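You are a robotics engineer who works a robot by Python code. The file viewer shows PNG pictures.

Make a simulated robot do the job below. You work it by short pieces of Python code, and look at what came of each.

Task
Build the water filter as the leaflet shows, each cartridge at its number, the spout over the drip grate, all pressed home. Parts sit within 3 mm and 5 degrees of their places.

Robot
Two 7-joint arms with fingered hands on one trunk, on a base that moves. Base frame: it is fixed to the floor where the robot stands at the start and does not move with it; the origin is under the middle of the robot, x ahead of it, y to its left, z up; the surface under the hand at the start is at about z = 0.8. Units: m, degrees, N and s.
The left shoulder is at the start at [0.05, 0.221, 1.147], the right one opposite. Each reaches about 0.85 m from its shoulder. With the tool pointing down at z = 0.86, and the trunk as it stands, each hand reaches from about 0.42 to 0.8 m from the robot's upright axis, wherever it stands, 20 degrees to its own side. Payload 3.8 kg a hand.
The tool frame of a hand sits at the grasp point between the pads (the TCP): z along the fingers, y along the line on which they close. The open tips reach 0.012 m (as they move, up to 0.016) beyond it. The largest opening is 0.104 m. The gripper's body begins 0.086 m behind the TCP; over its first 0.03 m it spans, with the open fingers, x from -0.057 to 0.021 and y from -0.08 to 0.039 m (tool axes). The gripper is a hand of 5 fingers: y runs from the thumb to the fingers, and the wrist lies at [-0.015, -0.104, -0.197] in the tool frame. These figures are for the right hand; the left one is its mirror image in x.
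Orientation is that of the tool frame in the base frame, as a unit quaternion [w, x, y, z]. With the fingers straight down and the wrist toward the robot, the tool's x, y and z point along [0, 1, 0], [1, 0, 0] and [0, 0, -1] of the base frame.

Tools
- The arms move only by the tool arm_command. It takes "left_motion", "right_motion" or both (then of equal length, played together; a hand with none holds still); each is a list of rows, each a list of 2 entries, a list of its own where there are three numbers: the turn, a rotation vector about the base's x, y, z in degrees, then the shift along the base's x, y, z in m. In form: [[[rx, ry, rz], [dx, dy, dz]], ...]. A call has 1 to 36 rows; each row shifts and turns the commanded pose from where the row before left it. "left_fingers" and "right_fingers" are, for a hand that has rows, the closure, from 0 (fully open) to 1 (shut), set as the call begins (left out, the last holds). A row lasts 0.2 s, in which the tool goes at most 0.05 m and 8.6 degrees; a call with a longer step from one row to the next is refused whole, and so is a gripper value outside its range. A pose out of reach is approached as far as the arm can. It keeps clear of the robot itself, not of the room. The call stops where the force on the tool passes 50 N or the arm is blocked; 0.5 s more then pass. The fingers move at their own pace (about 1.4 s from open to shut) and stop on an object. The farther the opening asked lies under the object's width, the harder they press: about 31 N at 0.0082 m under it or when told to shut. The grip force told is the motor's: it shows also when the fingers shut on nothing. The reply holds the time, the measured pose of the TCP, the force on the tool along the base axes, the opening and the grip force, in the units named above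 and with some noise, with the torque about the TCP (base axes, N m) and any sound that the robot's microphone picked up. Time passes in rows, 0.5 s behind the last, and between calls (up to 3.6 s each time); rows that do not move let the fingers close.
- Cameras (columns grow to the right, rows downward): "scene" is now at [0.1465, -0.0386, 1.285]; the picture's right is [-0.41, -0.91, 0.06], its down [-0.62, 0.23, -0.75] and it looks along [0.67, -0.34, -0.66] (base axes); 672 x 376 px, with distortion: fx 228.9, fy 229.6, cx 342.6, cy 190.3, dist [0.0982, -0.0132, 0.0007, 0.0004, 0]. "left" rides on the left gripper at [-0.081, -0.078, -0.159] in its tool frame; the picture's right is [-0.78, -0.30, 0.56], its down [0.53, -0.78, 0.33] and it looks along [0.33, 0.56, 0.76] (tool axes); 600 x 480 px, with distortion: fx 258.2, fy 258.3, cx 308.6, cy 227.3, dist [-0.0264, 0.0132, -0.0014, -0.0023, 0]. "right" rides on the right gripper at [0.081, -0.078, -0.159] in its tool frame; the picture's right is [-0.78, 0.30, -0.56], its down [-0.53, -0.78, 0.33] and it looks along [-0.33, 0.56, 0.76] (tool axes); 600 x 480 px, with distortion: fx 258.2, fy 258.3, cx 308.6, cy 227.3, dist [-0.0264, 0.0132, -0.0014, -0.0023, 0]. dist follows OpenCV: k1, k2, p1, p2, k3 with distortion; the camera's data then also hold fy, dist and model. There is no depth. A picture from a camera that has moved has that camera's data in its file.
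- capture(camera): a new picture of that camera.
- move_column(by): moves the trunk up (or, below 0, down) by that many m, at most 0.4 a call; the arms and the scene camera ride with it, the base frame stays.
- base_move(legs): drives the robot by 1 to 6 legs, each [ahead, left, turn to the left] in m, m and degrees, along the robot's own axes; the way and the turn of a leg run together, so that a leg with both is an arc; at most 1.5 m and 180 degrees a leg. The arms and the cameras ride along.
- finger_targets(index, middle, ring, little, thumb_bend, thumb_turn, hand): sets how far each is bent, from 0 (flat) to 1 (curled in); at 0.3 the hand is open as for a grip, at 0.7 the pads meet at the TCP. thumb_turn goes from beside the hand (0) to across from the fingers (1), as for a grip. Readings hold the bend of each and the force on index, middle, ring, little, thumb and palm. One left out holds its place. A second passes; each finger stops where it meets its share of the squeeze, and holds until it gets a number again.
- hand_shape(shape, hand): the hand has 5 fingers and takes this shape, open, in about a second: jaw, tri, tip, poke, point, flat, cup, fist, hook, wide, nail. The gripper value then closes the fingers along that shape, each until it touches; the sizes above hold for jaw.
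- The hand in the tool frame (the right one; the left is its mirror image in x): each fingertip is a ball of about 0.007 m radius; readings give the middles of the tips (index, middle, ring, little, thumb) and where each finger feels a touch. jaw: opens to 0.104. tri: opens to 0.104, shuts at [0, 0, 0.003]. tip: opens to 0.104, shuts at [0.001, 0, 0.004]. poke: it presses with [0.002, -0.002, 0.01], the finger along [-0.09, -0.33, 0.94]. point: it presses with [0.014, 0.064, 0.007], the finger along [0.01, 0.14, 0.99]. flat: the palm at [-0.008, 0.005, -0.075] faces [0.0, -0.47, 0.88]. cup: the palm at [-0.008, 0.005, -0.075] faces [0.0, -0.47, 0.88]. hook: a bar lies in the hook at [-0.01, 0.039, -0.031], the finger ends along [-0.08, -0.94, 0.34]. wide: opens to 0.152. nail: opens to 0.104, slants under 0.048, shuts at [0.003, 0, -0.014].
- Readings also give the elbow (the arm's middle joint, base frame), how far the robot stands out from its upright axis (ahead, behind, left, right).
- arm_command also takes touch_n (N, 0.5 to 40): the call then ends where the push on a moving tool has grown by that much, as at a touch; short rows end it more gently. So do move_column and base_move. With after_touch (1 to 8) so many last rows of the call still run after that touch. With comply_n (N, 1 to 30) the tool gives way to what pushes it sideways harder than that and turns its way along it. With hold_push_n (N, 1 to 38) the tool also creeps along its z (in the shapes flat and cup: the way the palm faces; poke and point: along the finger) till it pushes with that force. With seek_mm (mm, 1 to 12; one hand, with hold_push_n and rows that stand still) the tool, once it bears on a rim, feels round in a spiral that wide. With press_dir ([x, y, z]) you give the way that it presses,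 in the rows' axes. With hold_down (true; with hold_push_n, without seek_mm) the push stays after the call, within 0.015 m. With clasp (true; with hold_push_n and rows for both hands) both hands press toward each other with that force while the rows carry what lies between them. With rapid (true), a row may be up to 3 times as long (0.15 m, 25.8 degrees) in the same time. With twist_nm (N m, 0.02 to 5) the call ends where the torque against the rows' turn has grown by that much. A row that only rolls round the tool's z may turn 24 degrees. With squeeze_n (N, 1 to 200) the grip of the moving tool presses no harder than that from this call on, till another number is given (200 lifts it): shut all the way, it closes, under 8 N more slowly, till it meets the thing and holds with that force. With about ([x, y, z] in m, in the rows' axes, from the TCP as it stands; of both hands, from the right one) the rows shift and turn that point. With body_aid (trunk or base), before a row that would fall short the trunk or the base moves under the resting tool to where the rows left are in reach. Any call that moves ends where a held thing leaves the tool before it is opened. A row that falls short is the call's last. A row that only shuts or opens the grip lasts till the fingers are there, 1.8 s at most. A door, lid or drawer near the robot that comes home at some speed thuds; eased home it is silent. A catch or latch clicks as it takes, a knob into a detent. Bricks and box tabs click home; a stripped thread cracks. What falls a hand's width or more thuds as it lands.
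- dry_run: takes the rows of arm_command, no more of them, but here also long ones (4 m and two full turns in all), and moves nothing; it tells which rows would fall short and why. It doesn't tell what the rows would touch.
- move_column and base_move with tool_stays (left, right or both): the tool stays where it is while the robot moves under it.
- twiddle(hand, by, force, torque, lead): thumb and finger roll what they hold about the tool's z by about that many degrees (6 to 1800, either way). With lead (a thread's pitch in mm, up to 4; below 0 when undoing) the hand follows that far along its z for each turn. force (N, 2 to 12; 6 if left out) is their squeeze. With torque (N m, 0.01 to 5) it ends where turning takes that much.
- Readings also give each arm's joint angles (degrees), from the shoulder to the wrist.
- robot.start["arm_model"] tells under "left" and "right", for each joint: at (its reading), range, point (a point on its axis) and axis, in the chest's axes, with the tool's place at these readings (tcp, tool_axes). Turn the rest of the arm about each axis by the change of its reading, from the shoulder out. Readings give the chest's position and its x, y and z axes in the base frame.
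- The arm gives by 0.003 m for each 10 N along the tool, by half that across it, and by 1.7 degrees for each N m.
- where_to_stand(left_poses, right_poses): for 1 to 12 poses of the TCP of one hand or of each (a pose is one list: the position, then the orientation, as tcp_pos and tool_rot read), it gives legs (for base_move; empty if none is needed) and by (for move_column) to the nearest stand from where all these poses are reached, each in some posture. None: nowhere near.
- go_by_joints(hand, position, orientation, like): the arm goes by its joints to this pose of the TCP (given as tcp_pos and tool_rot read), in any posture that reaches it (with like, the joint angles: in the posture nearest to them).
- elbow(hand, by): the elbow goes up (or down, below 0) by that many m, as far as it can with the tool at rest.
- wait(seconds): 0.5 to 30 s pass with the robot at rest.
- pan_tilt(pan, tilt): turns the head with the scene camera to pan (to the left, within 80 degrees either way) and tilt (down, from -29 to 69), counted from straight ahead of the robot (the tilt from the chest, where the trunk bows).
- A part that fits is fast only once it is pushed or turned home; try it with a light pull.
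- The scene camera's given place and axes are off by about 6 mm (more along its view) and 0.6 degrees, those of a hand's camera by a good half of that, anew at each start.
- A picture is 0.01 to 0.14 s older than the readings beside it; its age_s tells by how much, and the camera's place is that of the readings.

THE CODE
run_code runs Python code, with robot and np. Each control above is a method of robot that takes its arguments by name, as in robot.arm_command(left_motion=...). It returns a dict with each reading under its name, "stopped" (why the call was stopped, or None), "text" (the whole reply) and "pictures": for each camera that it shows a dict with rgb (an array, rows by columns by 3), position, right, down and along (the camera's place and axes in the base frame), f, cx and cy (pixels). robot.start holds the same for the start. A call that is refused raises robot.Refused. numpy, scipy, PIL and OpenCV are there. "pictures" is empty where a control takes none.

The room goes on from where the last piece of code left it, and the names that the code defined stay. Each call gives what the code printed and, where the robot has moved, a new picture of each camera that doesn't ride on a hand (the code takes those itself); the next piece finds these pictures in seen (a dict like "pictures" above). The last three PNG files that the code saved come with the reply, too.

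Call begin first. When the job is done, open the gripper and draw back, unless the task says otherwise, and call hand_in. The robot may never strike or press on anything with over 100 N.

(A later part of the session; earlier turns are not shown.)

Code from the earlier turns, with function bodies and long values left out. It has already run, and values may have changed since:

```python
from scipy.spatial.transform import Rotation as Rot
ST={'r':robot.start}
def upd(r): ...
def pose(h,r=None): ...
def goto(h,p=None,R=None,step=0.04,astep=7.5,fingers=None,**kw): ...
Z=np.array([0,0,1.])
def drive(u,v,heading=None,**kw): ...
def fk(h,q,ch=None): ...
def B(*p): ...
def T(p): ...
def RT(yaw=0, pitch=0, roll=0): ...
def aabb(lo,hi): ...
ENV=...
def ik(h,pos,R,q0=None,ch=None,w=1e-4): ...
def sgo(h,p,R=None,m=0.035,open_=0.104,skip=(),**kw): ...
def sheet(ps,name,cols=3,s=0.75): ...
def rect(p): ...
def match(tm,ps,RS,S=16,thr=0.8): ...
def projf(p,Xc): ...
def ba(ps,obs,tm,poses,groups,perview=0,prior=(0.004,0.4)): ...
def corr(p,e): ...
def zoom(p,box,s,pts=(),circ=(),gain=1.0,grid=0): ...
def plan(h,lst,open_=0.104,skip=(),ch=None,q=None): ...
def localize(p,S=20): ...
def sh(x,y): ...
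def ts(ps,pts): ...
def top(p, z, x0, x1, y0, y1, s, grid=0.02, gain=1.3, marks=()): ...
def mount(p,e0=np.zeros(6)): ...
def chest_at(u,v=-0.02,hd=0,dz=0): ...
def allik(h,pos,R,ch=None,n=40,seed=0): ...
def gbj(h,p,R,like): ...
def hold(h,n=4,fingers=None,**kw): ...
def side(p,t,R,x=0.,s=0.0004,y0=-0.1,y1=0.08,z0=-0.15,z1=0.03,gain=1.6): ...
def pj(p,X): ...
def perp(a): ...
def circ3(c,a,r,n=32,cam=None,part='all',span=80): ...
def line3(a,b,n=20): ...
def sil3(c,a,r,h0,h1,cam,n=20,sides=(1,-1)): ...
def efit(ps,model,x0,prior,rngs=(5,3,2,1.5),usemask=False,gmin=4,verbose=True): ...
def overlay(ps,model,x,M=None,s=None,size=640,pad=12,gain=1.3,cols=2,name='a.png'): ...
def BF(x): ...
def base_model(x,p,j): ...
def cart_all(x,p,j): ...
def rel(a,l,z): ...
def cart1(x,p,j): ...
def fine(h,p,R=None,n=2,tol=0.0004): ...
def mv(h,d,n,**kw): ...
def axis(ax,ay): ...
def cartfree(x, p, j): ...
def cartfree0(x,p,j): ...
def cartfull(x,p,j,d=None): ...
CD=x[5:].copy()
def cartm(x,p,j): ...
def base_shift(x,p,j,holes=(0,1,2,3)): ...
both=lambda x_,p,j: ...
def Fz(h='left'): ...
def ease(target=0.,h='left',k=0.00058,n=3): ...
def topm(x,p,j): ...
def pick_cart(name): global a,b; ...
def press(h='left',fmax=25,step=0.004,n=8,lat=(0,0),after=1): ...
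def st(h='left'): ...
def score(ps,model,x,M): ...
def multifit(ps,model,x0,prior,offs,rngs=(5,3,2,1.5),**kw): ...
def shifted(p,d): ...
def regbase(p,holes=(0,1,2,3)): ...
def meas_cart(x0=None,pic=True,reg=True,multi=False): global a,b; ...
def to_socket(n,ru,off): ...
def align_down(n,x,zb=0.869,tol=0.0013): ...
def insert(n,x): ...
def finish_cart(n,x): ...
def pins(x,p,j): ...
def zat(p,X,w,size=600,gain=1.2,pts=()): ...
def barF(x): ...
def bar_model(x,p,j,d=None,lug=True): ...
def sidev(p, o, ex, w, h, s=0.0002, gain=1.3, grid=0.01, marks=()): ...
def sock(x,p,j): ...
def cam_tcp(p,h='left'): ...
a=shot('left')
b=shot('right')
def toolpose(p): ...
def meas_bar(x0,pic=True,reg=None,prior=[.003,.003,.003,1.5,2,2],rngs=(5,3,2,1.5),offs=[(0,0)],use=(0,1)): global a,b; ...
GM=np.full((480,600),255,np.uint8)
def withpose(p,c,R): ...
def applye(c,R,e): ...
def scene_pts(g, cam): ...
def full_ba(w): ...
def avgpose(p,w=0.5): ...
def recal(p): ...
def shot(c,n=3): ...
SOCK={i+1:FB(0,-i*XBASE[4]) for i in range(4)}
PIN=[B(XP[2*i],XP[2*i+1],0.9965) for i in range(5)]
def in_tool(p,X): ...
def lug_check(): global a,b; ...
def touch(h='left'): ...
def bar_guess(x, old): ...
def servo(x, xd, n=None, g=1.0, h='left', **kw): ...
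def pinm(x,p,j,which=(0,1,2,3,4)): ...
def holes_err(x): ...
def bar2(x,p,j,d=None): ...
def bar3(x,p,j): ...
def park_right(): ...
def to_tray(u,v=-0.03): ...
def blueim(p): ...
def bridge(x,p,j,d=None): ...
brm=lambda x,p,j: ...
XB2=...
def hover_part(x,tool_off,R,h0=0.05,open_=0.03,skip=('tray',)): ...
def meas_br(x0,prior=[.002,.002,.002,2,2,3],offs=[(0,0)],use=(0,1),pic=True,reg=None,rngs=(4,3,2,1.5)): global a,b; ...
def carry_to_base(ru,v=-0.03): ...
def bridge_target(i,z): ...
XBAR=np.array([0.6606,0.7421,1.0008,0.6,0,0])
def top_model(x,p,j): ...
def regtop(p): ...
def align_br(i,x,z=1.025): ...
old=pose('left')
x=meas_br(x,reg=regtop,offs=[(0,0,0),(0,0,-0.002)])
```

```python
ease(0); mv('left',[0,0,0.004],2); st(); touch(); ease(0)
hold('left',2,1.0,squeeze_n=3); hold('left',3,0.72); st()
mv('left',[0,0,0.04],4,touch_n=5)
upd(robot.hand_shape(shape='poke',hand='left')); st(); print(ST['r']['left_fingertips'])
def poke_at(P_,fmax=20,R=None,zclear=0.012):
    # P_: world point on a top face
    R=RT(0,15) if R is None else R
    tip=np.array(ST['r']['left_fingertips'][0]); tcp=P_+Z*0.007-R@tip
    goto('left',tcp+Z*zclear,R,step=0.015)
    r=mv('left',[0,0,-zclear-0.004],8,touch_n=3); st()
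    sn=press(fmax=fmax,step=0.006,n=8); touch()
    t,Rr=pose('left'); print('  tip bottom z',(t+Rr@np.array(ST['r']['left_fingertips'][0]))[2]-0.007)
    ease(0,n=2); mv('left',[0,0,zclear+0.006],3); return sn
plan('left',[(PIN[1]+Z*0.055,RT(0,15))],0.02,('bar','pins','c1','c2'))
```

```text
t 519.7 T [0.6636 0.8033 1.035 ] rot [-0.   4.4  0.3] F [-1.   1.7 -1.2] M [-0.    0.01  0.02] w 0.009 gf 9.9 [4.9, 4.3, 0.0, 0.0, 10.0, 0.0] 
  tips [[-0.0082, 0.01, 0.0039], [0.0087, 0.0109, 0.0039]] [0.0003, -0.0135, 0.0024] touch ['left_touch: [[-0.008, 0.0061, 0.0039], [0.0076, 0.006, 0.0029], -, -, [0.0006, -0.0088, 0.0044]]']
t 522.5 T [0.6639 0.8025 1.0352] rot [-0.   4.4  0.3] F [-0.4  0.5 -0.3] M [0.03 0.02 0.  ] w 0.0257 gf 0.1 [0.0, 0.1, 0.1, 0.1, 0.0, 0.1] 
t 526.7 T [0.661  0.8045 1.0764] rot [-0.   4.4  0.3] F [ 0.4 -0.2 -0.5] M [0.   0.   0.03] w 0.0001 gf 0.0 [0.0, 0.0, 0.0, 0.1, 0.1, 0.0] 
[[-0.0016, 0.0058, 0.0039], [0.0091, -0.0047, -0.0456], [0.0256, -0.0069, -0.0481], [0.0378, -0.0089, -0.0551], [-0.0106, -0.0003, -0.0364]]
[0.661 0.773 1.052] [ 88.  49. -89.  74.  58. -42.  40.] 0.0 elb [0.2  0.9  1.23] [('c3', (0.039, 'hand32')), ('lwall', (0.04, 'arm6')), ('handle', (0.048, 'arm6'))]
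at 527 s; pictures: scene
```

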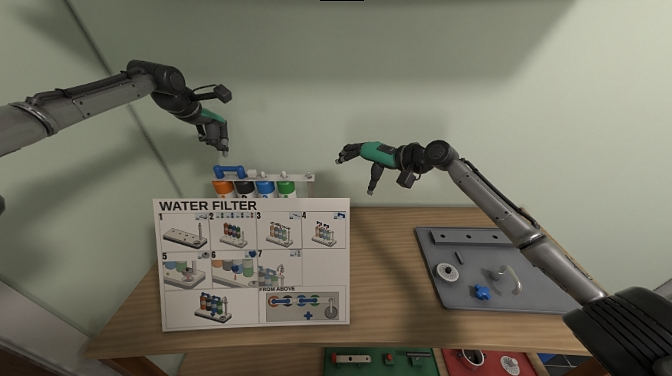

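```python
x=meas_br(x,reg=regtop,offs=[(0,0,0),(0,0,0.002)],pic=False)
for i in (1,0):
    P_=B(*T(PIN[i])[:2],1.0375); print('leg',i+1,'snaps',poke_at(P_,18,RT(0,5)))
mv('left',[0,0,0.02],2); upd(robot.wait(seconds=0.5))
x=meas_br(x,reg=regtop,offs=[(0,0,0),(0,0,0.002)])
```

```text
reg left [ 1.1 -0.7  1.2]  reg right [-0.7  0.1  0.4]score 91 of 168 x [ 0.661   0.8039  1.0012  0.0503  0.1659 -2.1756]
STOPPED: stopped in row 8 (left hand): the force on the tool changed by as much as was asked; the commanded pose now lies on the row's line, as far along as the tool got
t 530.0 T [0.658  0.775  1.0465] rot [-0.3 -5.  -0.1] F [ 0.5  0.4 -0.3] M [-0.03 -0.02  0.03] w 0.0001 gf 0.1 [0.7, 0.0, 0.0, 0.1, 0.1, 0.0] 
t 531.3 T [0.6569 0.7753 1.0459] rot [-0.4 -5.2 -0. ] F [-0.1  1.6  8.4] M [-0.03 -0.05  0.01] w 0.0001 gf 0.0 [8.6, 0.1, 0.1, 0.0, 0.1, 0.1] 
t 532.6 T [0.6584 0.7738 1.0468] rot [-0.7 -5.9 -0.1] F [ 0.4  3.  18.1] M [-0.03 -0.06 -0.03] w 0.0001 gf 0.1 [17.4, 0.0, 0.1, 0.0, 0.0, 0.0] 
  tips [[-0.0021, 0.0002, 0.0035], [0.0086, -0.0047, -0.047]] [-0.0056, -0.0026, -0.0409] touch ['left_touch: [[-0.0049, 0.0019, 0.0111], -, -, -, -]']
  tip bottom z 1.036363189244129
leg 2 snaps 0
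STOPPED: stopped in row 8 (left hand): the force on the tool changed by as much as was asked; the commanded pose now lies on the row's line, as far along as the tool got
t 539.1 T [0.6593 0.8357 1.0464] rot [ 0.2 -4.9 -0.1] F [-0.6 -0.1  1.3] M [ 0.    0.   -0.01] w 0.0001 gf 0.0 [1.1, 0.0, 0.0, 0.0, 0.0, 0.0] 
t 540.3 T [0.6588 0.8356 1.0461] rot [ 0.  -5.4 -0. ] F [0.6 1.4 9. ] M [-0.05 -0.05 -0.01] w 0.0001 gf 0.1 [8.9, 0.0, 0.1, 0.0, 0.1, 0.1] 
t 541.6 T [0.6582 0.836  1.0454] rot [-0.  -5.9  0. ] F [-0.2  2.3 17. ] M [-0.09 -0.1   0.  ] w 0.0001 gf 0.1 [17.1, 0.0, 0.1, 0.0, 0.0, 0.0] 
t 542.7 T [0.6596 0.8369 1.046 ] rot [-0.1 -6.1  0. ] F [ 6.4  4.7 21. ] M [-0.07  0.01  0.04] w 0.0001 gf 0.0 [20.4, 0.1, 0.0, 0.1, 0.0, 0.0] 
  tips [[-0.0025, -0.0065, 0.0002], [0.0086, -0.0047, -0.047]] [-0.0056, -0.0026, -0.0409] touch ['left_touch: [[-0.0058, -0.0061, 0.007], -, -, -, -]']
  tip bottom z 1.0381169125620742
leg 1 snaps 0
  reg left [ 0.3 -0.4 -0.5]  reg right [-0.8 -0.2 -0.1]score 102 of 168 x [ 0.6588  0.8039  1.0018  0.8273  0.089  -3.3039]
at 547 s; pictures: scene, a.png
```

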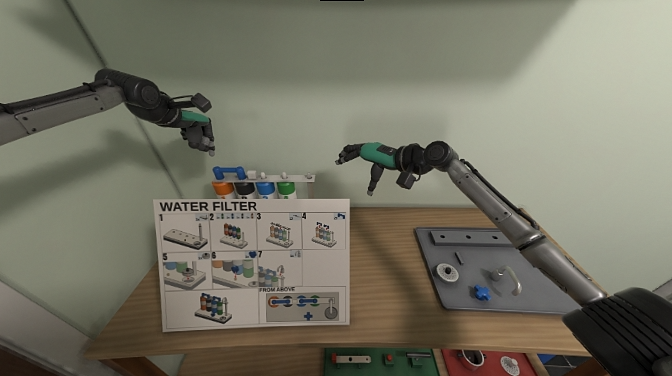

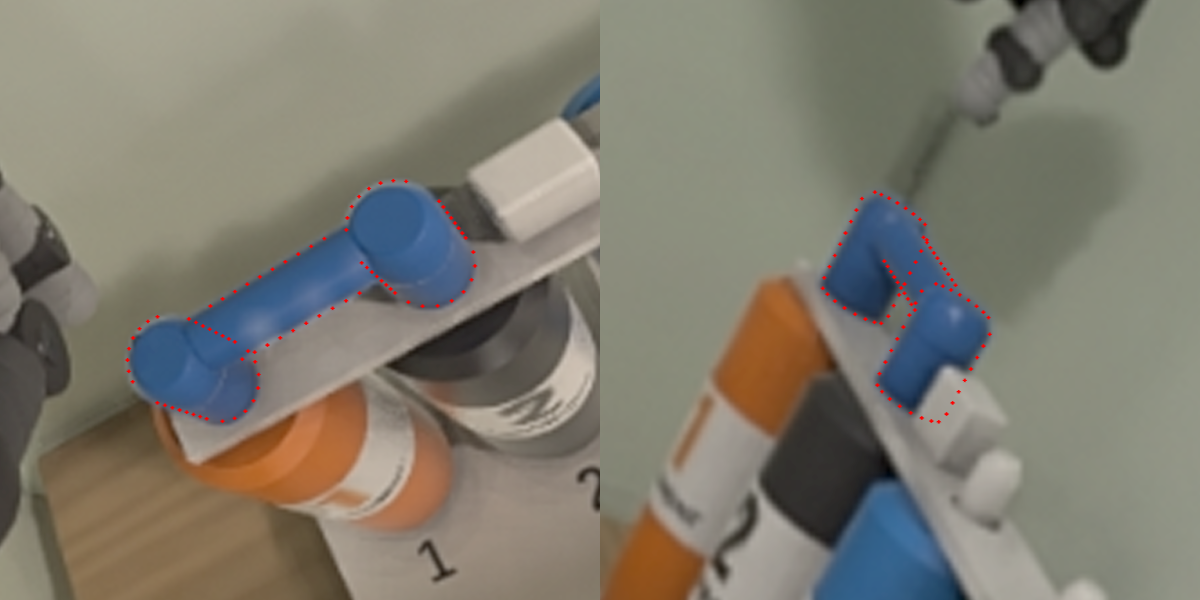

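```python
VV=[a,b]
upd(robot.hand_shape(shape='tri',hand='left')); hold('left',1,0.72)
for p,R in [(B(0.675,0.80,1.085),RT(35)),(B(0.665,0.76,1.09),RT(15))]:
    if sgo('left',p,R,open_=0.03,m=0.02,skip=('lwall','handle')):
        upd(robot.wait(seconds=0.5)); VV.append(regtop(shot('left'))); print(T(ST['r']['left_elbow']))
x2,M=efit([blueim(p) for p in VV],brm,x,[.002,.002,.002,2,2,4],gmin=15,rngs=(3,2,1.5))
for p in VV: efit([p],base_shift,[0,0,0],[.002,.002,.0005],rngs=(3,2,1.5),usemask=True)
overlay(VV,brm,x2,None,size=500,pad=25);
```

```text
reg left [ 0.3 -1.2 -1.9][0.2578 0.8144 1.2769]
goto err [-0.0002 -0.0018  0.003 ] 0.1
  reg left [ 0.4 -0.6 -1.6][0.2457 0.8385 1.2793]
n 224 med px 0.37 x [ 0.6587  0.8041  1.0018  0.9079  0.1835 -2.8506] sd [0.0001 0.0001 0.0001 0.1397 0.2219 0.2769]
n 87 med px 0.55 x [ 0.0003  0.0009 -0.0008] sd [0.0001 0.0001 0.0004]
n 106 med px 0.4 x [-0.0004  0.0003 -0.0002] sd [0.0002 0.0003 0.0003]
n 73 med px 0.27 x [ 0.0006 -0.0033 -0.0008] sd [0.0001 0.0002 0.0004]
n 87 med px 0.27 x [-0.0001  0.0006  0.0003] sd [0.0001 0.0001 0.0004]
at 554 s; pictures: scene, a.png
```

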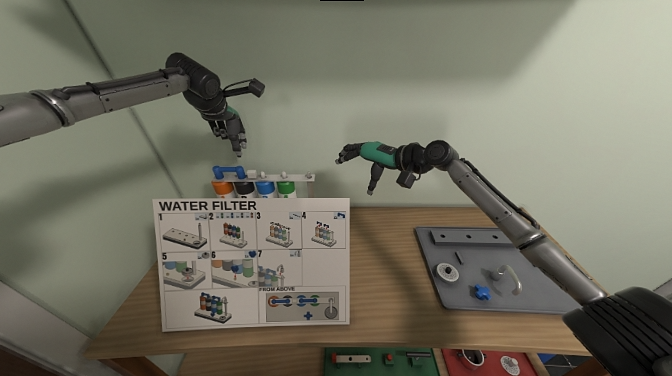

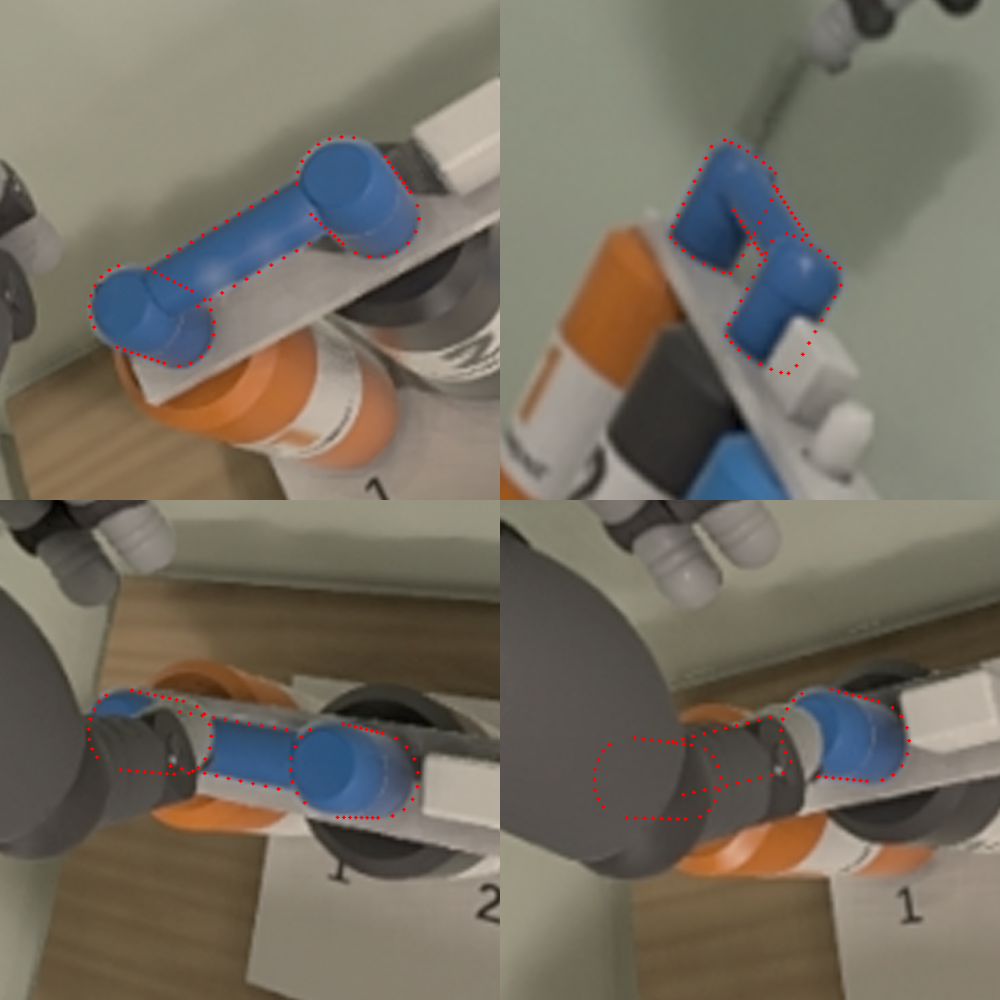

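```python
def survey(poses,right=True):
    out=[]
    for p,R in poses:
        if sgo('left',p,R,open_=0.03,m=0.02,skip=('lwall','handle')):
            upd(robot.wait(seconds=0.5)); q=shot('left'); q['mask']=GM; out.append(q)
    if right: out.append(shot('right'))
    return out
SV=survey([(B(0.62,0.86,1.11),RT(0)),(B(0.67,0.87,1.11),RT(10)),(B(0.66,0.78,1.12),RT(0))])
def stack(x,p,j):
    # x: 4x(v,u) top offsets, bar dv,du,dz,dyaw, then per view shifts
    d=x[12+3*j:15+3*j]; L=base_shift(d,p,j,())+bar3(XBAR+np.r_[x[8:11]+d,x[11],0,0],p,0)
    for i in range(4):
        c=SOCK[i+1]+B(d); ax=axis(x[2*i]/0.15,x[2*i+1]/0.15)
        L+=[circ3(c+ax*(0.004+CD[3]),ax,0.0256,12,p,'near',55),circ3(c+ax*(0.004+CD[2]),ax,0.0256,12,p,'near',55),circ3(c+ax*(0.004+CD[1]),ax,0.0256,12,p,'near',55),circ3(c+ax*0.004,ax,0.0256,12,p,'near',55)]
    return L
def fit_stack(SV):
    xs,M=efit(SV,stack,np.zeros(12+3*len(SV)),[.002]*8+[.002,.002,.002,.5]+[0.0004]*3*len(SV),rngs=(3,3,2,1.5),usemask=True,verbose=False)
    print('cart top offsets mm',(xs[:8].reshape(4,2)*1e3).round(1).tolist(),'bar',(xs[8:11]*1e3).round(1),xs[11].round(2),'views',(xs[12:].reshape(-1,3)*1e3).round(1).tolist()); return xs,M
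xs,M=fit_stack(SV)
x2,_=efit([blueim(shifted(p,-xs[12+3*j:15+3*j])) for j,p in enumerate(SV)],brm,x2,[.002,.002,.002,2,2,4],gmin=15,rngs=(3,2,1.5)); print('nominal',T((SOCK[1]+SOCK[2])/2))
overlay(SV,lambda x,p,j:stack(x,p,j)[5:]+brm(x2+np.r_[x[12+3*j:15+3*j],0,0,0],p,j),xs,None,size=700);
```

```text
cart top offsets mm [[-2.5, -0.3], [-2.5, -0.1], [-2.0, 0.2], [-0.8, 0.2]] bar [-0.8  1.8 -0.2] 0.88 views [[0.8, 0.7, 0.7], [-0.6, -0.0, -0.3], [-0.4, 0.0, -0.2], [-0.1, 0.6, 0.3]]
n 273 med px 0.37 x [ 0.659   0.8033  1.0015  0.8538  0.3717 -3.099 ] sd [0.0001 0.0001 0.0002 0.126  0.2298 0.2439]
nominal [0.6605 0.8041 0.8446]
at 559 s; pictures: scene, a.png
```

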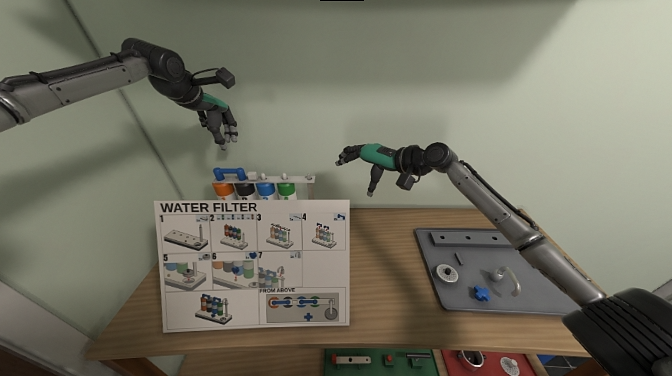

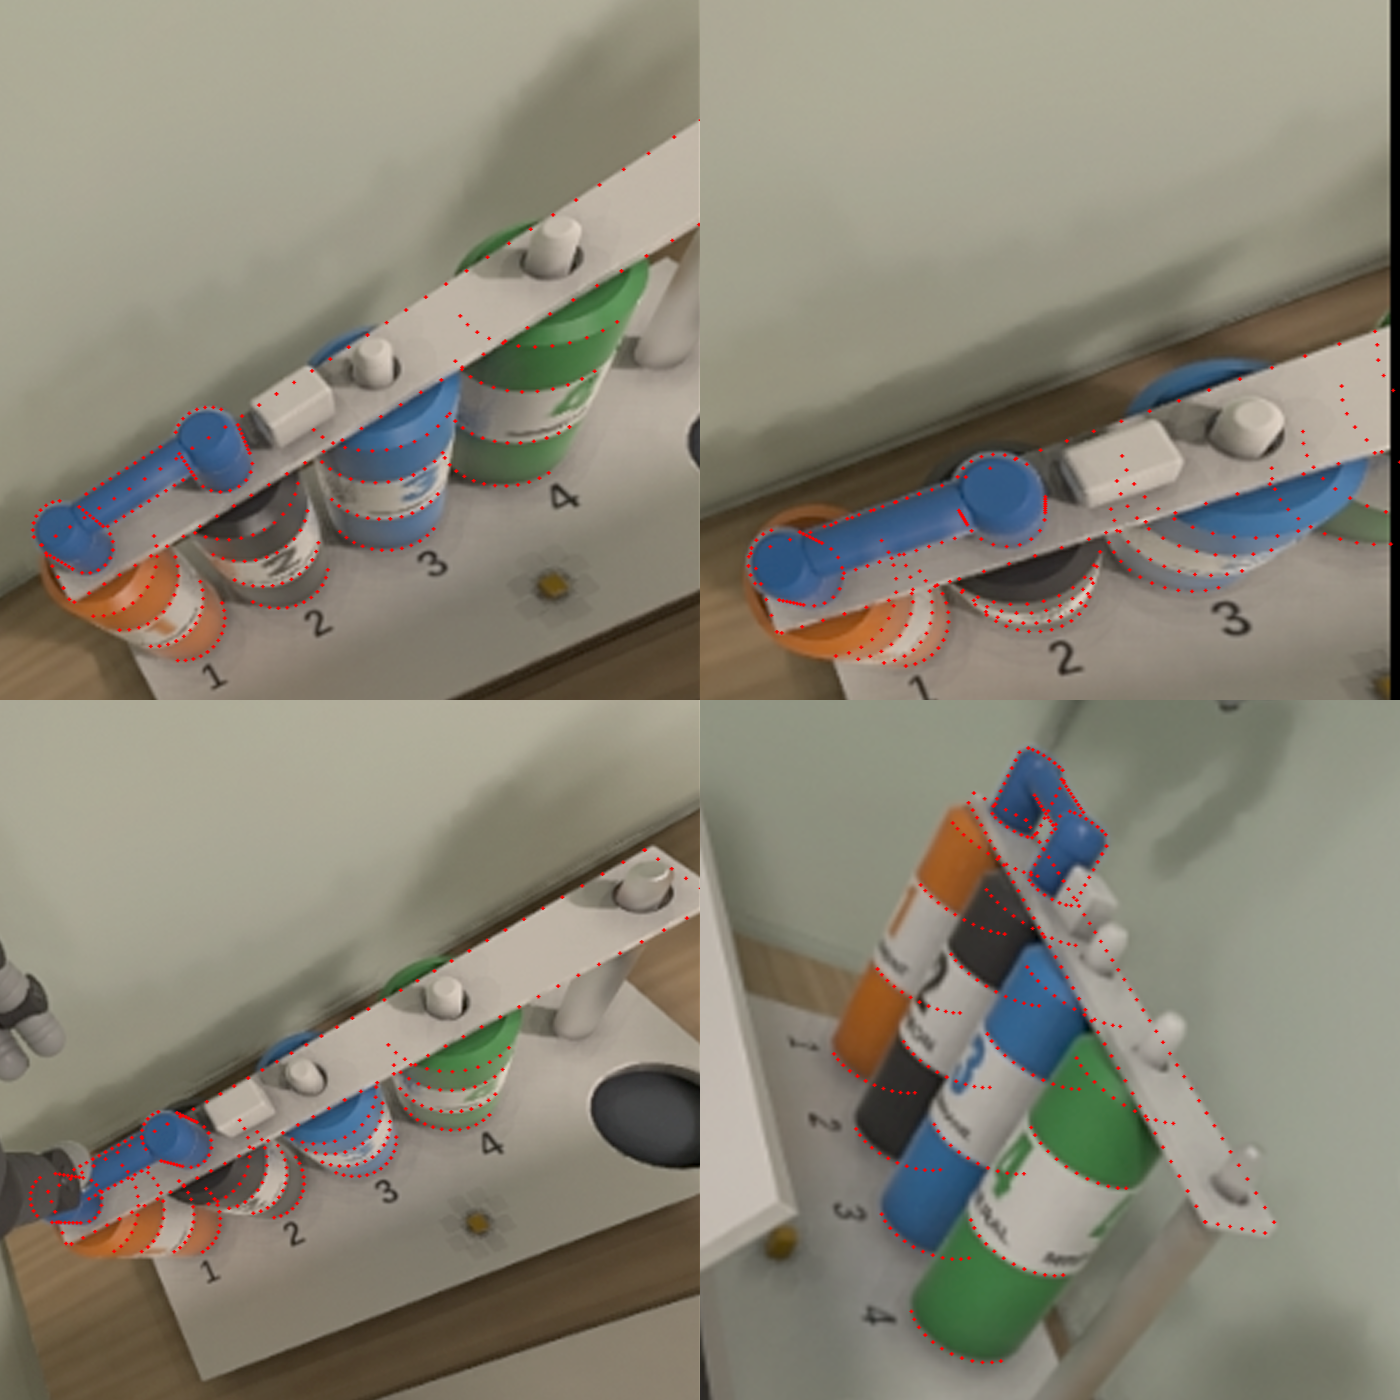

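```python
F,Rb=barF(x2); tube=F(0,0,0.0275); print(T(tube))
goto('left',tube+B(0.002,0,0.035),RT(1),step=0.02)
goto('left',tube+B(0.002,0,0.004),RT(1),step=0.006,touch_n=3); st()
hold('left',1,1.0,squeeze_n=5); hold('left',3); hold('left',3,1.0,squeeze_n=13); st(); touch()
for i in range(4):
    mv('left',[0,0,0.002],2); hold('left',3); st()
    if Fz()<-3.5: break
touch(); x=meas_br(x2,reg=regbase,offs=[(0,0,0),(0,0,0.003)])
```

```text
[0.6575 0.8031 1.0289]
t 561.8 T [0.6612 0.8036 1.0332] rot [0.  0.1 1.1] F [ 0.  -0.1  0.2] M [ 0.02 -0.03 -0.02] w 0.0287 gf 0.1 [0.0, 0.0, 0.0, 0.0, 0.1, 0.0] 
t 564.8 T [0.6598 0.8042 1.0326] rot [0.2 0.3 1.1] F [-0.7  0.3  0.7] M [-0.02  0.03  0.02] w 0.01 gf 12.6 [6.3, 5.8, 0.0, 0.0, 12.4, 0.0] 
  tips [[-0.0085, 0.0106, 0.0044], [0.0094, 0.0123, 0.0037]] [-0.0001, -0.0133, 0.0031] touch ['left_touch: [[-0.0088, 0.0069, 0.0032], [0.0091, 0.0076, 0.0029], -, -, [-0.0006, -0.0079, 0.0036]]']
t 566.2 T [0.6613 0.8025 1.0343] rot [0.  0.1 1.1] F [-0.1 -0.7 -0.5] M [-0.05  0.03 -0.01] w 0.0096 gf 13.1 [5.9, 5.9, 0.0, 0.0, 12.1, 0.1] 
t 567.6 T [0.6621 0.8034 1.037 ] rot [0.2 0.2 1.1] F [ 0.   0.8 -0.8] M [ 0.03  0.02 -0.01] w 0.0096 gf 13.0 [5.8, 5.9, 0.0, 0.1, 12.2, 0.1] 
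t 569.0 T [0.662  0.8029 1.0373] rot [0.  0.1 1.1] F [-0.3 -0.  -0.3] M [0.04 0.02 0.  ] w 0.0075 gf 12.8 [5.9, 6.3, 0.0, 0.0, 12.6, 0.0] 
t 570.5 T [0.6614 0.8027 1.0414] rot [0.2 0.2 1.1] F [ 0.2 -0.7 -0.7] M [ 0.02 -0.03  0.01] w 0.0074 gf 12.5 [5.9, 6.4, 0.0, 0.0, 12.5, 0.0] 
  tips [[-0.0083, 0.0109, 0.0042], [0.0088, 0.0111, 0.0041]] [0.0003, -0.0133, 0.0034] touch ['left_touch: [[-0.0072, 0.0058, 0.004], [0.0094, 0.0075, 0.0043], -, -, [0.001, -0.0082, 0.0044]]']
  reg left [ 0.7 -0.6  0.4]  reg right [-0.9  0.6 -0.1]score 73 of 168 x [ 0.6612  0.8046  1.0099 -0.1343  1.965  -4.2619]
at 571 s; pictures: scene, a.png
```

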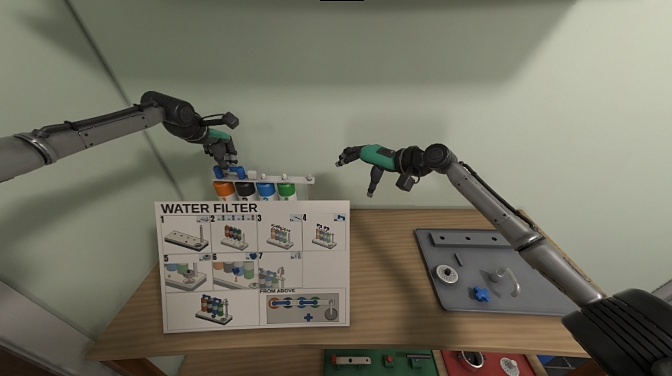

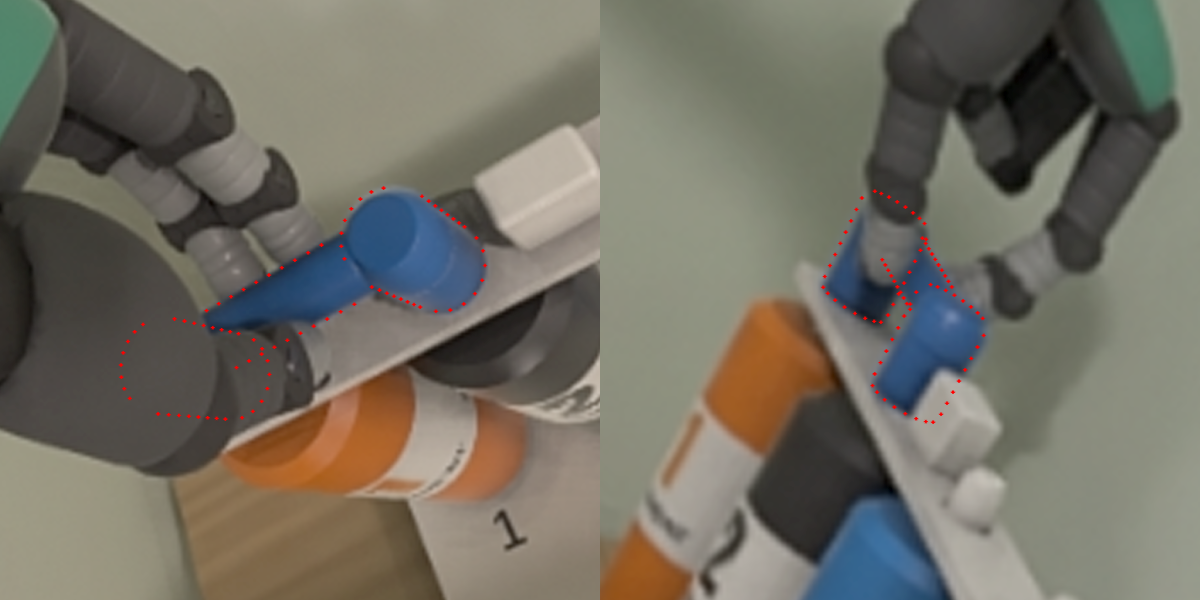

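```python
a['mask']=GM
xbar,M=multifit([a,b],bar3,np.r_[0.6612,0.7425,1.0068,0.3,1.9,-1],[.002,.001,.003,1,1,3],[(0,0,0,0,0,d) for d in (-3,0,3)],rngs=(3,2,1.5),usemask=True)
overlay([a,b],bar3,xbar,None,size=700);
r=mv('left',[0,0,-0.012],8,touch_n=4); st(); touch()
x=meas_br(np.r_[0.6608,0.804,1.0015,0.5,0,-3],reg=regbase,pic=False); a['mask']=GM
xbar,M=multifit([a,b],bar3,XBAR,[.002,.001,.003,1,1,3],[(0,0,0,0,0,d) for d in (-3,0,3)],rngs=(3,2,1.5),usemask=True)
```

```text
score 113 of 184 x [ 0.6606  0.7417  1.0075  0.3322  1.7999 -2.1858]
STOPPED: stopped in row 8 (left hand): the force on the tool changed by as much as was asked; the commanded pose now lies on the row's line, as far along as the tool got
t 572.8 T [0.6615 0.8028 1.0336] rot [0.  0.1 1.1] F [-0.6 -0.   1.9] M [-0.    0.03 -0.02] w 0.0083 gf 13.2 [6.7, 6.4, 0.0, 0.1, 13.7, 0.1] 
  tips [[-0.0083, 0.0109, 0.0042], [0.0088, 0.0111, 0.0041]] [0.0003, -0.0133, 0.0034] touch ['left_touch: [[-0.007, 0.006, 0.0042], [0.0087, 0.0069, 0.0044], -, -, [0.0009, -0.009, 0.0044]]']
  reg left [ 0.6  0.  -0.6]  reg right [-0.6  0.5 -0.2]score 72 of 168 x [ 0.6607  0.804   1.0029  0.5601  0.5553 -2.611 ]
score 115 of 184 x [ 0.6604  0.7415  1.0023  0.6245  0.2232 -1.145 ]
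at 573 s; pictures: scene, a.png
```

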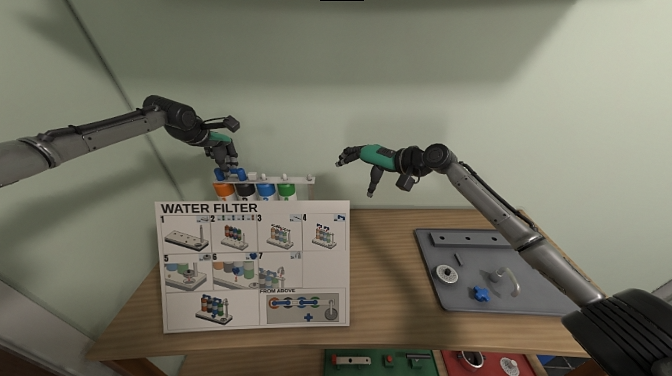

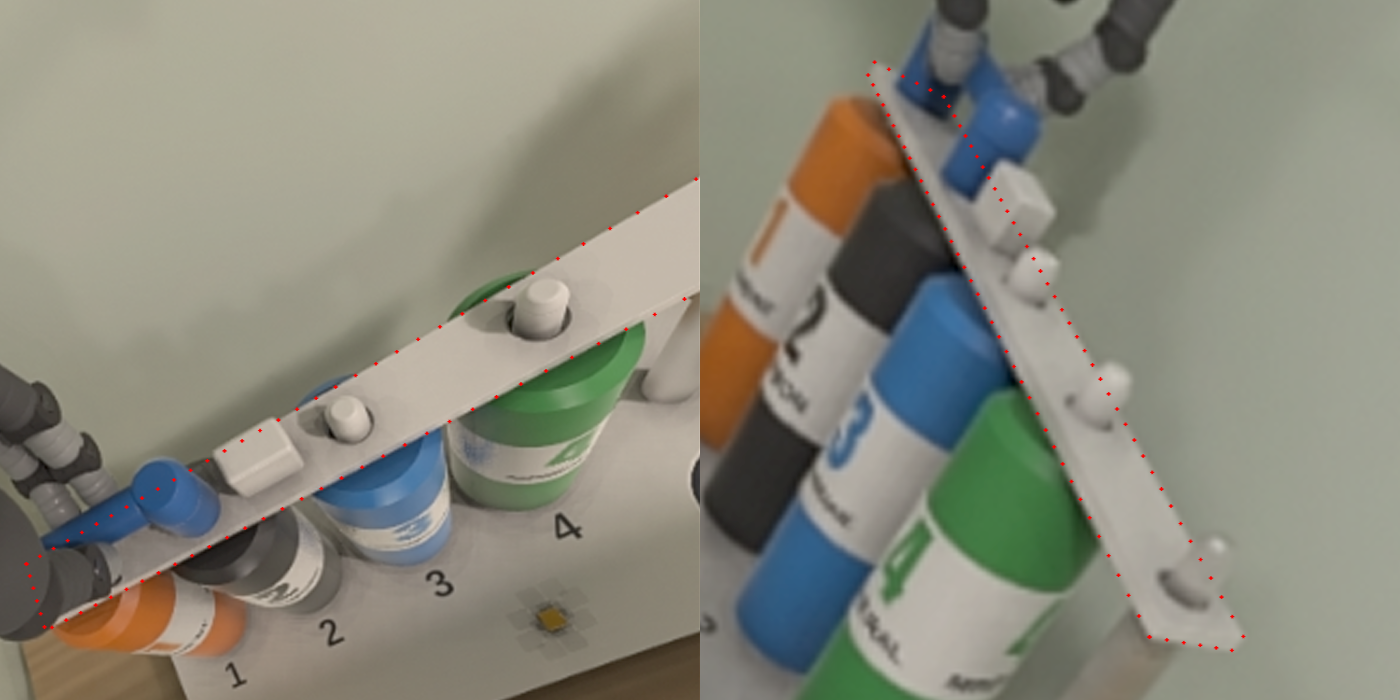

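```python
ease(0.5); hold('left',2,1.0,squeeze_n=3); hold('left',3,0.72); st()
mv('left',[0,0,0.035],4,touch_n=5)
goto('left',B(0.6625,0.681,1.065),RT(0.7),step=0.03)
hold('left',1,1.0,squeeze_n=12); hold('left',2); st(); print(ST['r']['left_fingertips'])
goto('left',B(0.6615,0.681,1.022),RT(0.7),step=0.01,touch_n=3); st()
mv('left',[0,0,-0.014],7,touch_n=3); st(); touch()
sn=press(fmax=32,step=0.005,n=10); touch()
a=regbase(shot('left')); b=regbase(shot('right')); a['mask']=GM
xbar,M=multifit([a,b],bar3,XBAR,[.002,.001,.003,1,1,3],[(0,0,0)],rngs=(3,2,1.5),usemask=True)
overlay([a,b],bar3,xbar,None,size=700);
ease(0); st()
```

```text
t 575.9 T [0.6624 0.8031 1.0334] rot [0.  0.1 1.1] F [ 0.8 -0.8 -0.3] M [0.01 0.   0.  ] w 0.0263 gf 0.1 [0.1, 0.0, 0.0, 0.1, 0.1, 0.1] 
t 581.4 T [0.6619 0.6848 1.065 ] rot [-0.1 -0.1  0.7] F [-0.6  0.2 -0.4] M [ 0.03  0.   -0.01] w 0.0001 gf 12.1 [0.1, 0.1, 0.1, 0.0, 0.0, 0.0] 
[[-0.0081, 0.0048, 0.0039], [0.0083, 0.004, 0.0027], [0.0246, -0.0076, -0.0634], [0.0363, -0.0068, -0.0691], [-0.0005, -0.0022, 0.002]]
goto err [-0.003  -0.0014  0.0005] 0.4
t 583.6 T [0.6605 0.6778 1.0225] rot [ 0.3 -0.1  0.8] F [-0.8  0.  -0.1] M [-0.04  0.02  0.02] w 0.0001 gf 11.5 [0.0, 0.0, 0.0, 0.0, 0.0, 0.0] 
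STOPPED: stopped in row 7 (left hand): the force on the tool changed by as much as was asked; the commanded pose now lies on the row's line, as far along as the tool got
t 585.6 T [0.6595 0.6783 1.0124] rot [ 0.3 -0.1  0.8] F [0.1 0.4 0.7] M [-0.04 -0.03 -0.02] w 0.0001 gf 12.0 [0.0, 0.1, 0.0, 0.1, 0.1, 0.0] 
  tips [[-0.0081, 0.0048, 0.0039], [0.0083, 0.004, 0.0027]] [-0.0005, -0.0022, 0.002] touch []
t 586.8 T [0.6597 0.6781 1.0121] rot [ 0.2 -0.2  0.7] F [0.9 0.5 5.9] M [-0.06 -0.02  0.02] w 0.0001 gf 11.8 [0.0, 0.0, 0.0, 0.1, 0.0, 0.0] 
t 588.0 T [0.6598 0.6781 1.012 ] rot [-0.  -0.7  0.6] F [ 0.9  1.1 12.8] M [-0.06 -0.02  0.01] w 0.0001 gf 12.2 [14.0, 0.1, 0.0, 0.1, 0.1, 0.0] 
t 589.0 T [0.6598 0.6781 1.0119] rot [-0.2 -0.9  0.7] F [ 1.6  1.1 19.4] M [-0.08 -0.03  0.  ] w 0.0001 gf 12.1 [15.6, 0.0, 0.0, 0.1, 20.2, 0.0] 
t 590.0 T [0.66   0.6788 1.0134] rot [-0.2 -1.2  0.7] F [-0.3  1.8 24. ] M [-0.06 -0.02  0.01] w 0.0001 gf 12.1 [16.8, 0.1, 0.1, 0.1, 24.5, 0.1] 
t 591.0 T [0.6598 0.6787 1.0134] rot [-0.2 -1.4  0.6] F [-0.1  2.1 33.5] M [-0.07 -0.03  0.  ] w 0.0001 gf 12.3 [19.7, 0.0, 0.0, 0.0, 29.4, 0.0] 
  tips [[-0.0085, 0.0044, 0.0029], [0.0083, 0.004, 0.0027]] [0.0, -0.0007, 0.0028] touch ['left_touch: [[-0.005, 0.0037, 0.0088], -, -, -, [-0.002, -0.0019, 0.0083]]']
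  reg left [ 0.5  0.9 -0.1]  reg right [-0.2  0.4 -0.3]score 99 of 184 x [ 0.6609  0.7416  1.0023  0.2404  0.0923 -0.3803]
t 593.6 T [0.6599 0.6782 1.0137] rot [ 0.4 -0.   0.7] F [ 0.3  0.6 -0.8] M [-0.    0.01 -0.01] w 0.0001 gf 12.1 [0.0, 0.1, 0.0, 0.1, 0.1, 0.1]
at 594 s; pictures: scene, a.png
```

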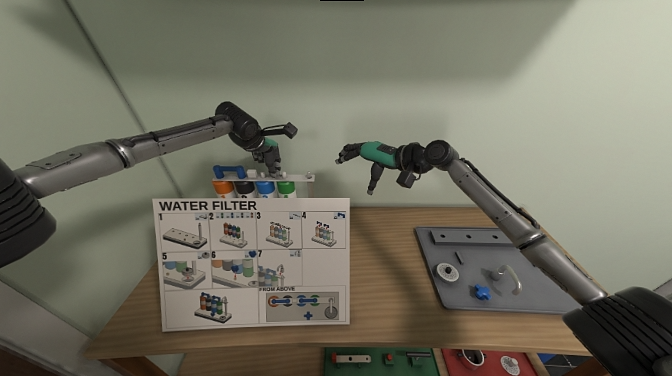

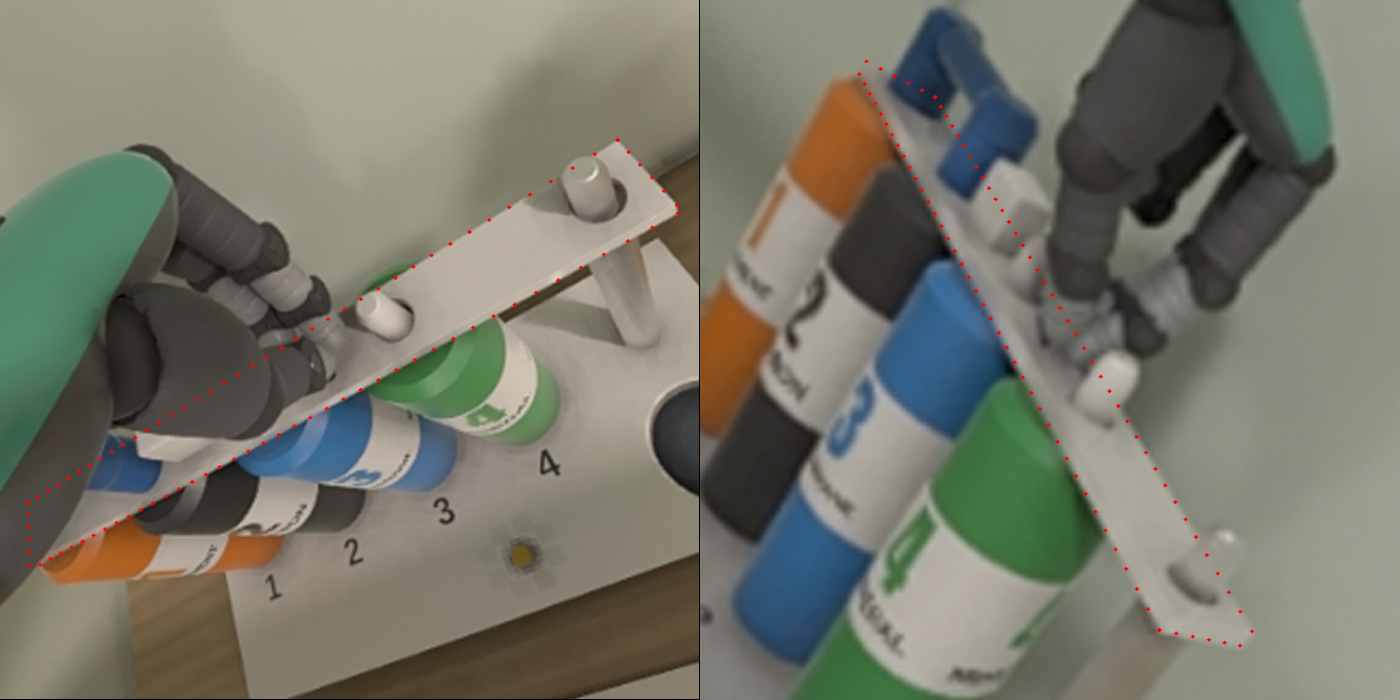

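```python
mv('left',[0,0,0.06],4); hold('left',1,0.5)
ENV['br1']=aabb([0.65,0.76,1.0],[0.672,0.847,1.038])
to_tray(-0.25,-0.19)
F2,Rb2=barF(np.r_[XB2[:4],0,90]); Rtb=np.array([[0,0,1],[0,-1,0],[1,0,0.]]).T  # tool axes in bridge frame
RG=Rb2@Rtb; PG=F2(-0.004,0,0.021)
XU=np.array([0.347,-0.11,0.8015,0,0,0]); FU,RbU=barF(XU); RU=RbU@Rtb; PU=FU(-0.004,0,0.021)
print(T(PG),T(PU))
def path_q(h,q,poses,ch=None,skip=(),open_=0.1):
    out=[]
    for p,R in poses:
        q,e=ik(h,p,R,q,ch); out.append((q.round(),round(e,3),T(fk(h,q,ch)[2][3]).round(2)))
    return out
mid=[(PG+Z*0.05+(PU-PG)*t,Rot.from_rotvec(Rot.from_matrix(RU@RG.T).as_rotvec()*t).as_matrix()@RG) for t in (0,0.25,0.5,0.75,1)]
for o in path_q('left',ST['r']['left_joint angles'],[(PG+Z*0.15,RT(-45)),(PG+Z*0.1,RG),(PG,RG)]+mid+[(PU,RU)]): print(o)
for m,q in allik('left',PU,RU,None,16)[:5]: print(round(m),q.round(),T(fk('left',q)[2][3]).round(2))
```

```text
base at [-0.2534 -0.1855  0.    ] -46.9
[ 0.3231 -0.1216  0.8159] [ 0.343  -0.11    0.8225]
(array([ 84.,  53., -93., 103.,  78., -44.,   7.]), np.float64(0.0), array([0.03, 0.19, 1.22]))
(array([ 70.,  40., -79.,  75., 109., -67., -70.]), np.float64(0.0), array([0.06, 0.14, 1.16]))
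(array([ 62.,  33., -80.,  62., 109., -61., -81.]), np.float64(0.0), array([0.06, 0.11, 1.12]))
(array([ 66.,  37., -80.,  70., 109., -64., -75.]), np.float64(0.0), array([0.06, 0.13, 1.14]))
(array([ 61.,  49., -80.,  91.,  95., -40., -74.]), np.float64(0.0), array([0.02, 0.18, 1.14]))
(array([ 49.,  56., -75., 102.,  68., -19., -67.]), np.float64(0.0), array([-0.03,  0.2 ,  1.13]))
(array([ 19.,  50., -49., 102.,  46.,  -5., -77.]), np.float64(0.0), array([-0.09,  0.18,  1.06]))
(array([ 14.,  43., -49.,  91.,  37.,  22., -88.]), np.float64(0.0), array([-0.1 ,  0.15,  1.03]))
(array([ 16.,  38., -54.,  79.,  33.,  29., -85.]), np.float64(0.0), array([-0.09,  0.13,  1.02]))
61 [ 16.  38. -54.  79.  33.  29. -85.] [-0.09  0.13  1.02]
55 [  8.  32. -39.  79.   7.  26. -68.] [-0.12  0.11  1.  ]
54 [  7.  31. -37.  79.   3.  26. -65.] [-0.12  0.11  0.99]
48 [  35.   44.  -83.   79. -116.  -39.   79.] [-0.04  0.15  1.06]
45 [  1.  22. -23.  79. -27.  28. -46.] [-0.14  0.07  0.98]
at 606 s; pictures: scene
```

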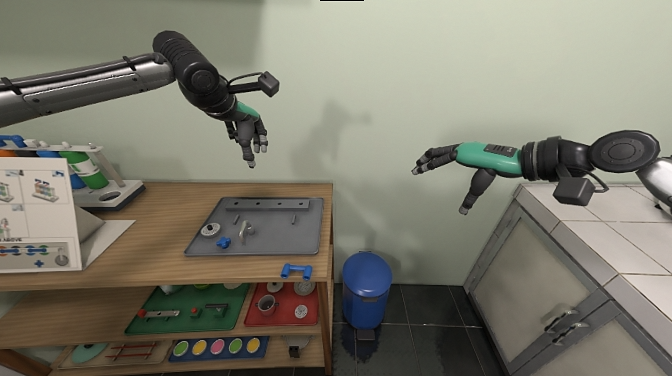

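```python
hold('left',1,0.0)
print(sgo('left',PG+Z*0.15,RT(-45),m=0.03), sgo('left',PG+Z*0.07,RG,m=0.02)); print(ST['r']['left_joint angles'])
sgo('right',B(0.41,-0.36,0.92),RT(50,25),m=0.03); upd(robot.wait(seconds=0.5))
x=meas_br(XB2,prior=[.002,.002,.001,2,.2,.5]); print('in tool',in_tool(a,barF(x)[0](0,0,0.021)))
sheet([a,b],'b.png',2,1.1)
```

```text
True True
[71.2, 38.6, -84.8, 71.8, 113.3, -62.5, -74.4]
score 79 of 168 x [ 0.3023 -0.1205  0.8125 -4.9697 -0.2329 90.9593]
in tool [-0.0008  0.0004  0.0728]
at 617 s; pictures: scene, a.png, b.png
```

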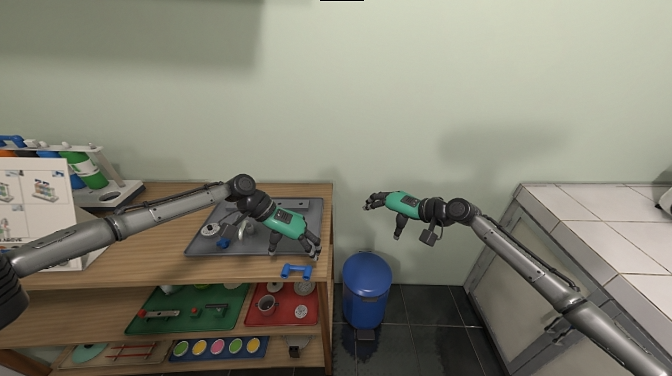

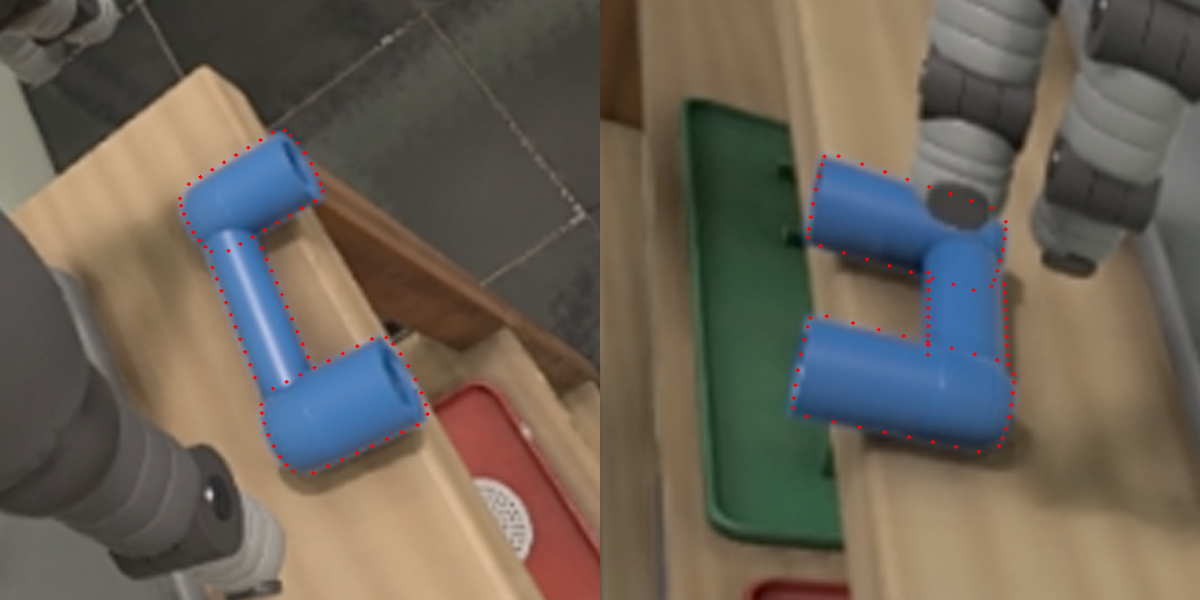

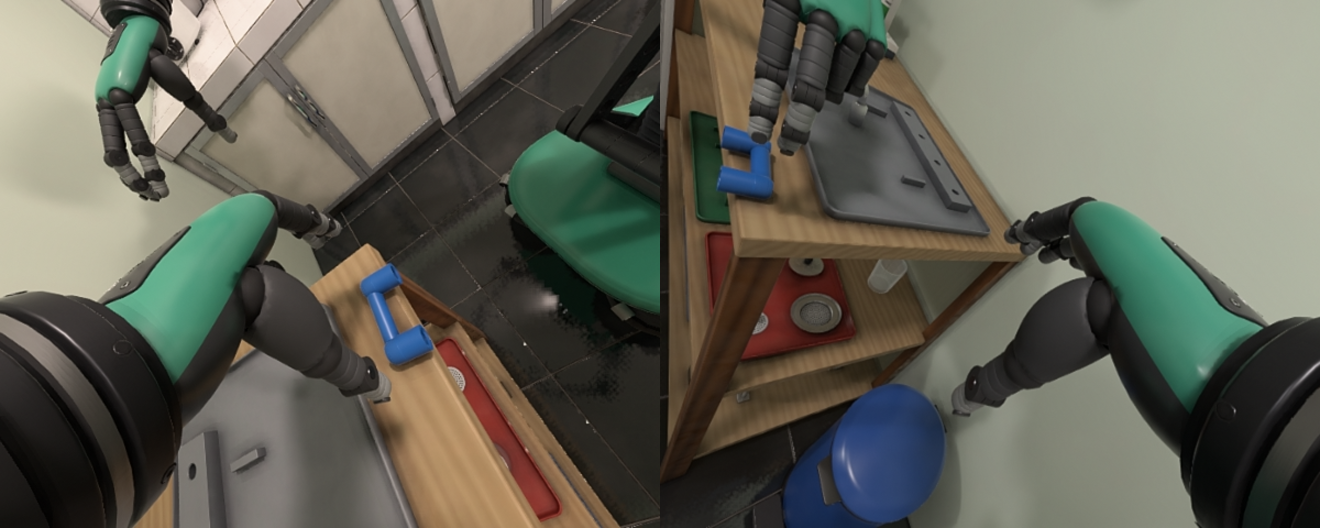

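```python
F2,Rb2=barF(np.r_[0.3023,-0.1203,0.812,-4.75,0,90]); RG=Rb2@Rtb; PG=F2(-0.004,0,0.020)
goto('left',PG+Z*0.025,RG,step=0.015); st()
goto('left',PG,RG,step=0.005,touch_n=2.5); st()
x=meas_br(x,prior=[.002,.002,.001,2,.2,.5]); print('in tool',in_tool(a,barF(x)[0](0,0,0.020)),ST['r']['left_fingertips'])
```

```text
t 618.1 T [ 0.3217 -0.1199  0.8404] rot [  0.1  -0.2 -94.7] F [ 0.4 -0.3  0.3] M [0.01 0.01 0.03] w 0.0985 gf 0.1 [0.0, 0.0, 0.1, 0.0, 0.0, 0.0] 
t 619.4 T [ 0.3223 -0.1235  0.8165] rot [  0.   -0.3 -94.6] F [-0.5 -0.7  0.4] M [-0.01 -0.02 -0.01] w 0.0985 gf 0.0 [0.0, 0.0, 0.0, 0.0, 0.0, 0.0] 
score 68 of 168 x [ 0.3018 -0.1196  0.8116 -5.9245 -0.1172 91.    ]
in tool [-0.0017 -0.0011  0.0054] [[-0.0086, 0.059, 0.0029], [0.0094, 0.0598, 0.0041], [0.0248, -0.0068, -0.0552], [0.0363, -0.0077, -0.0625], [-0.0002, -0.0602, 0.0011]]
at 619 s; pictures: scene, a.png
```

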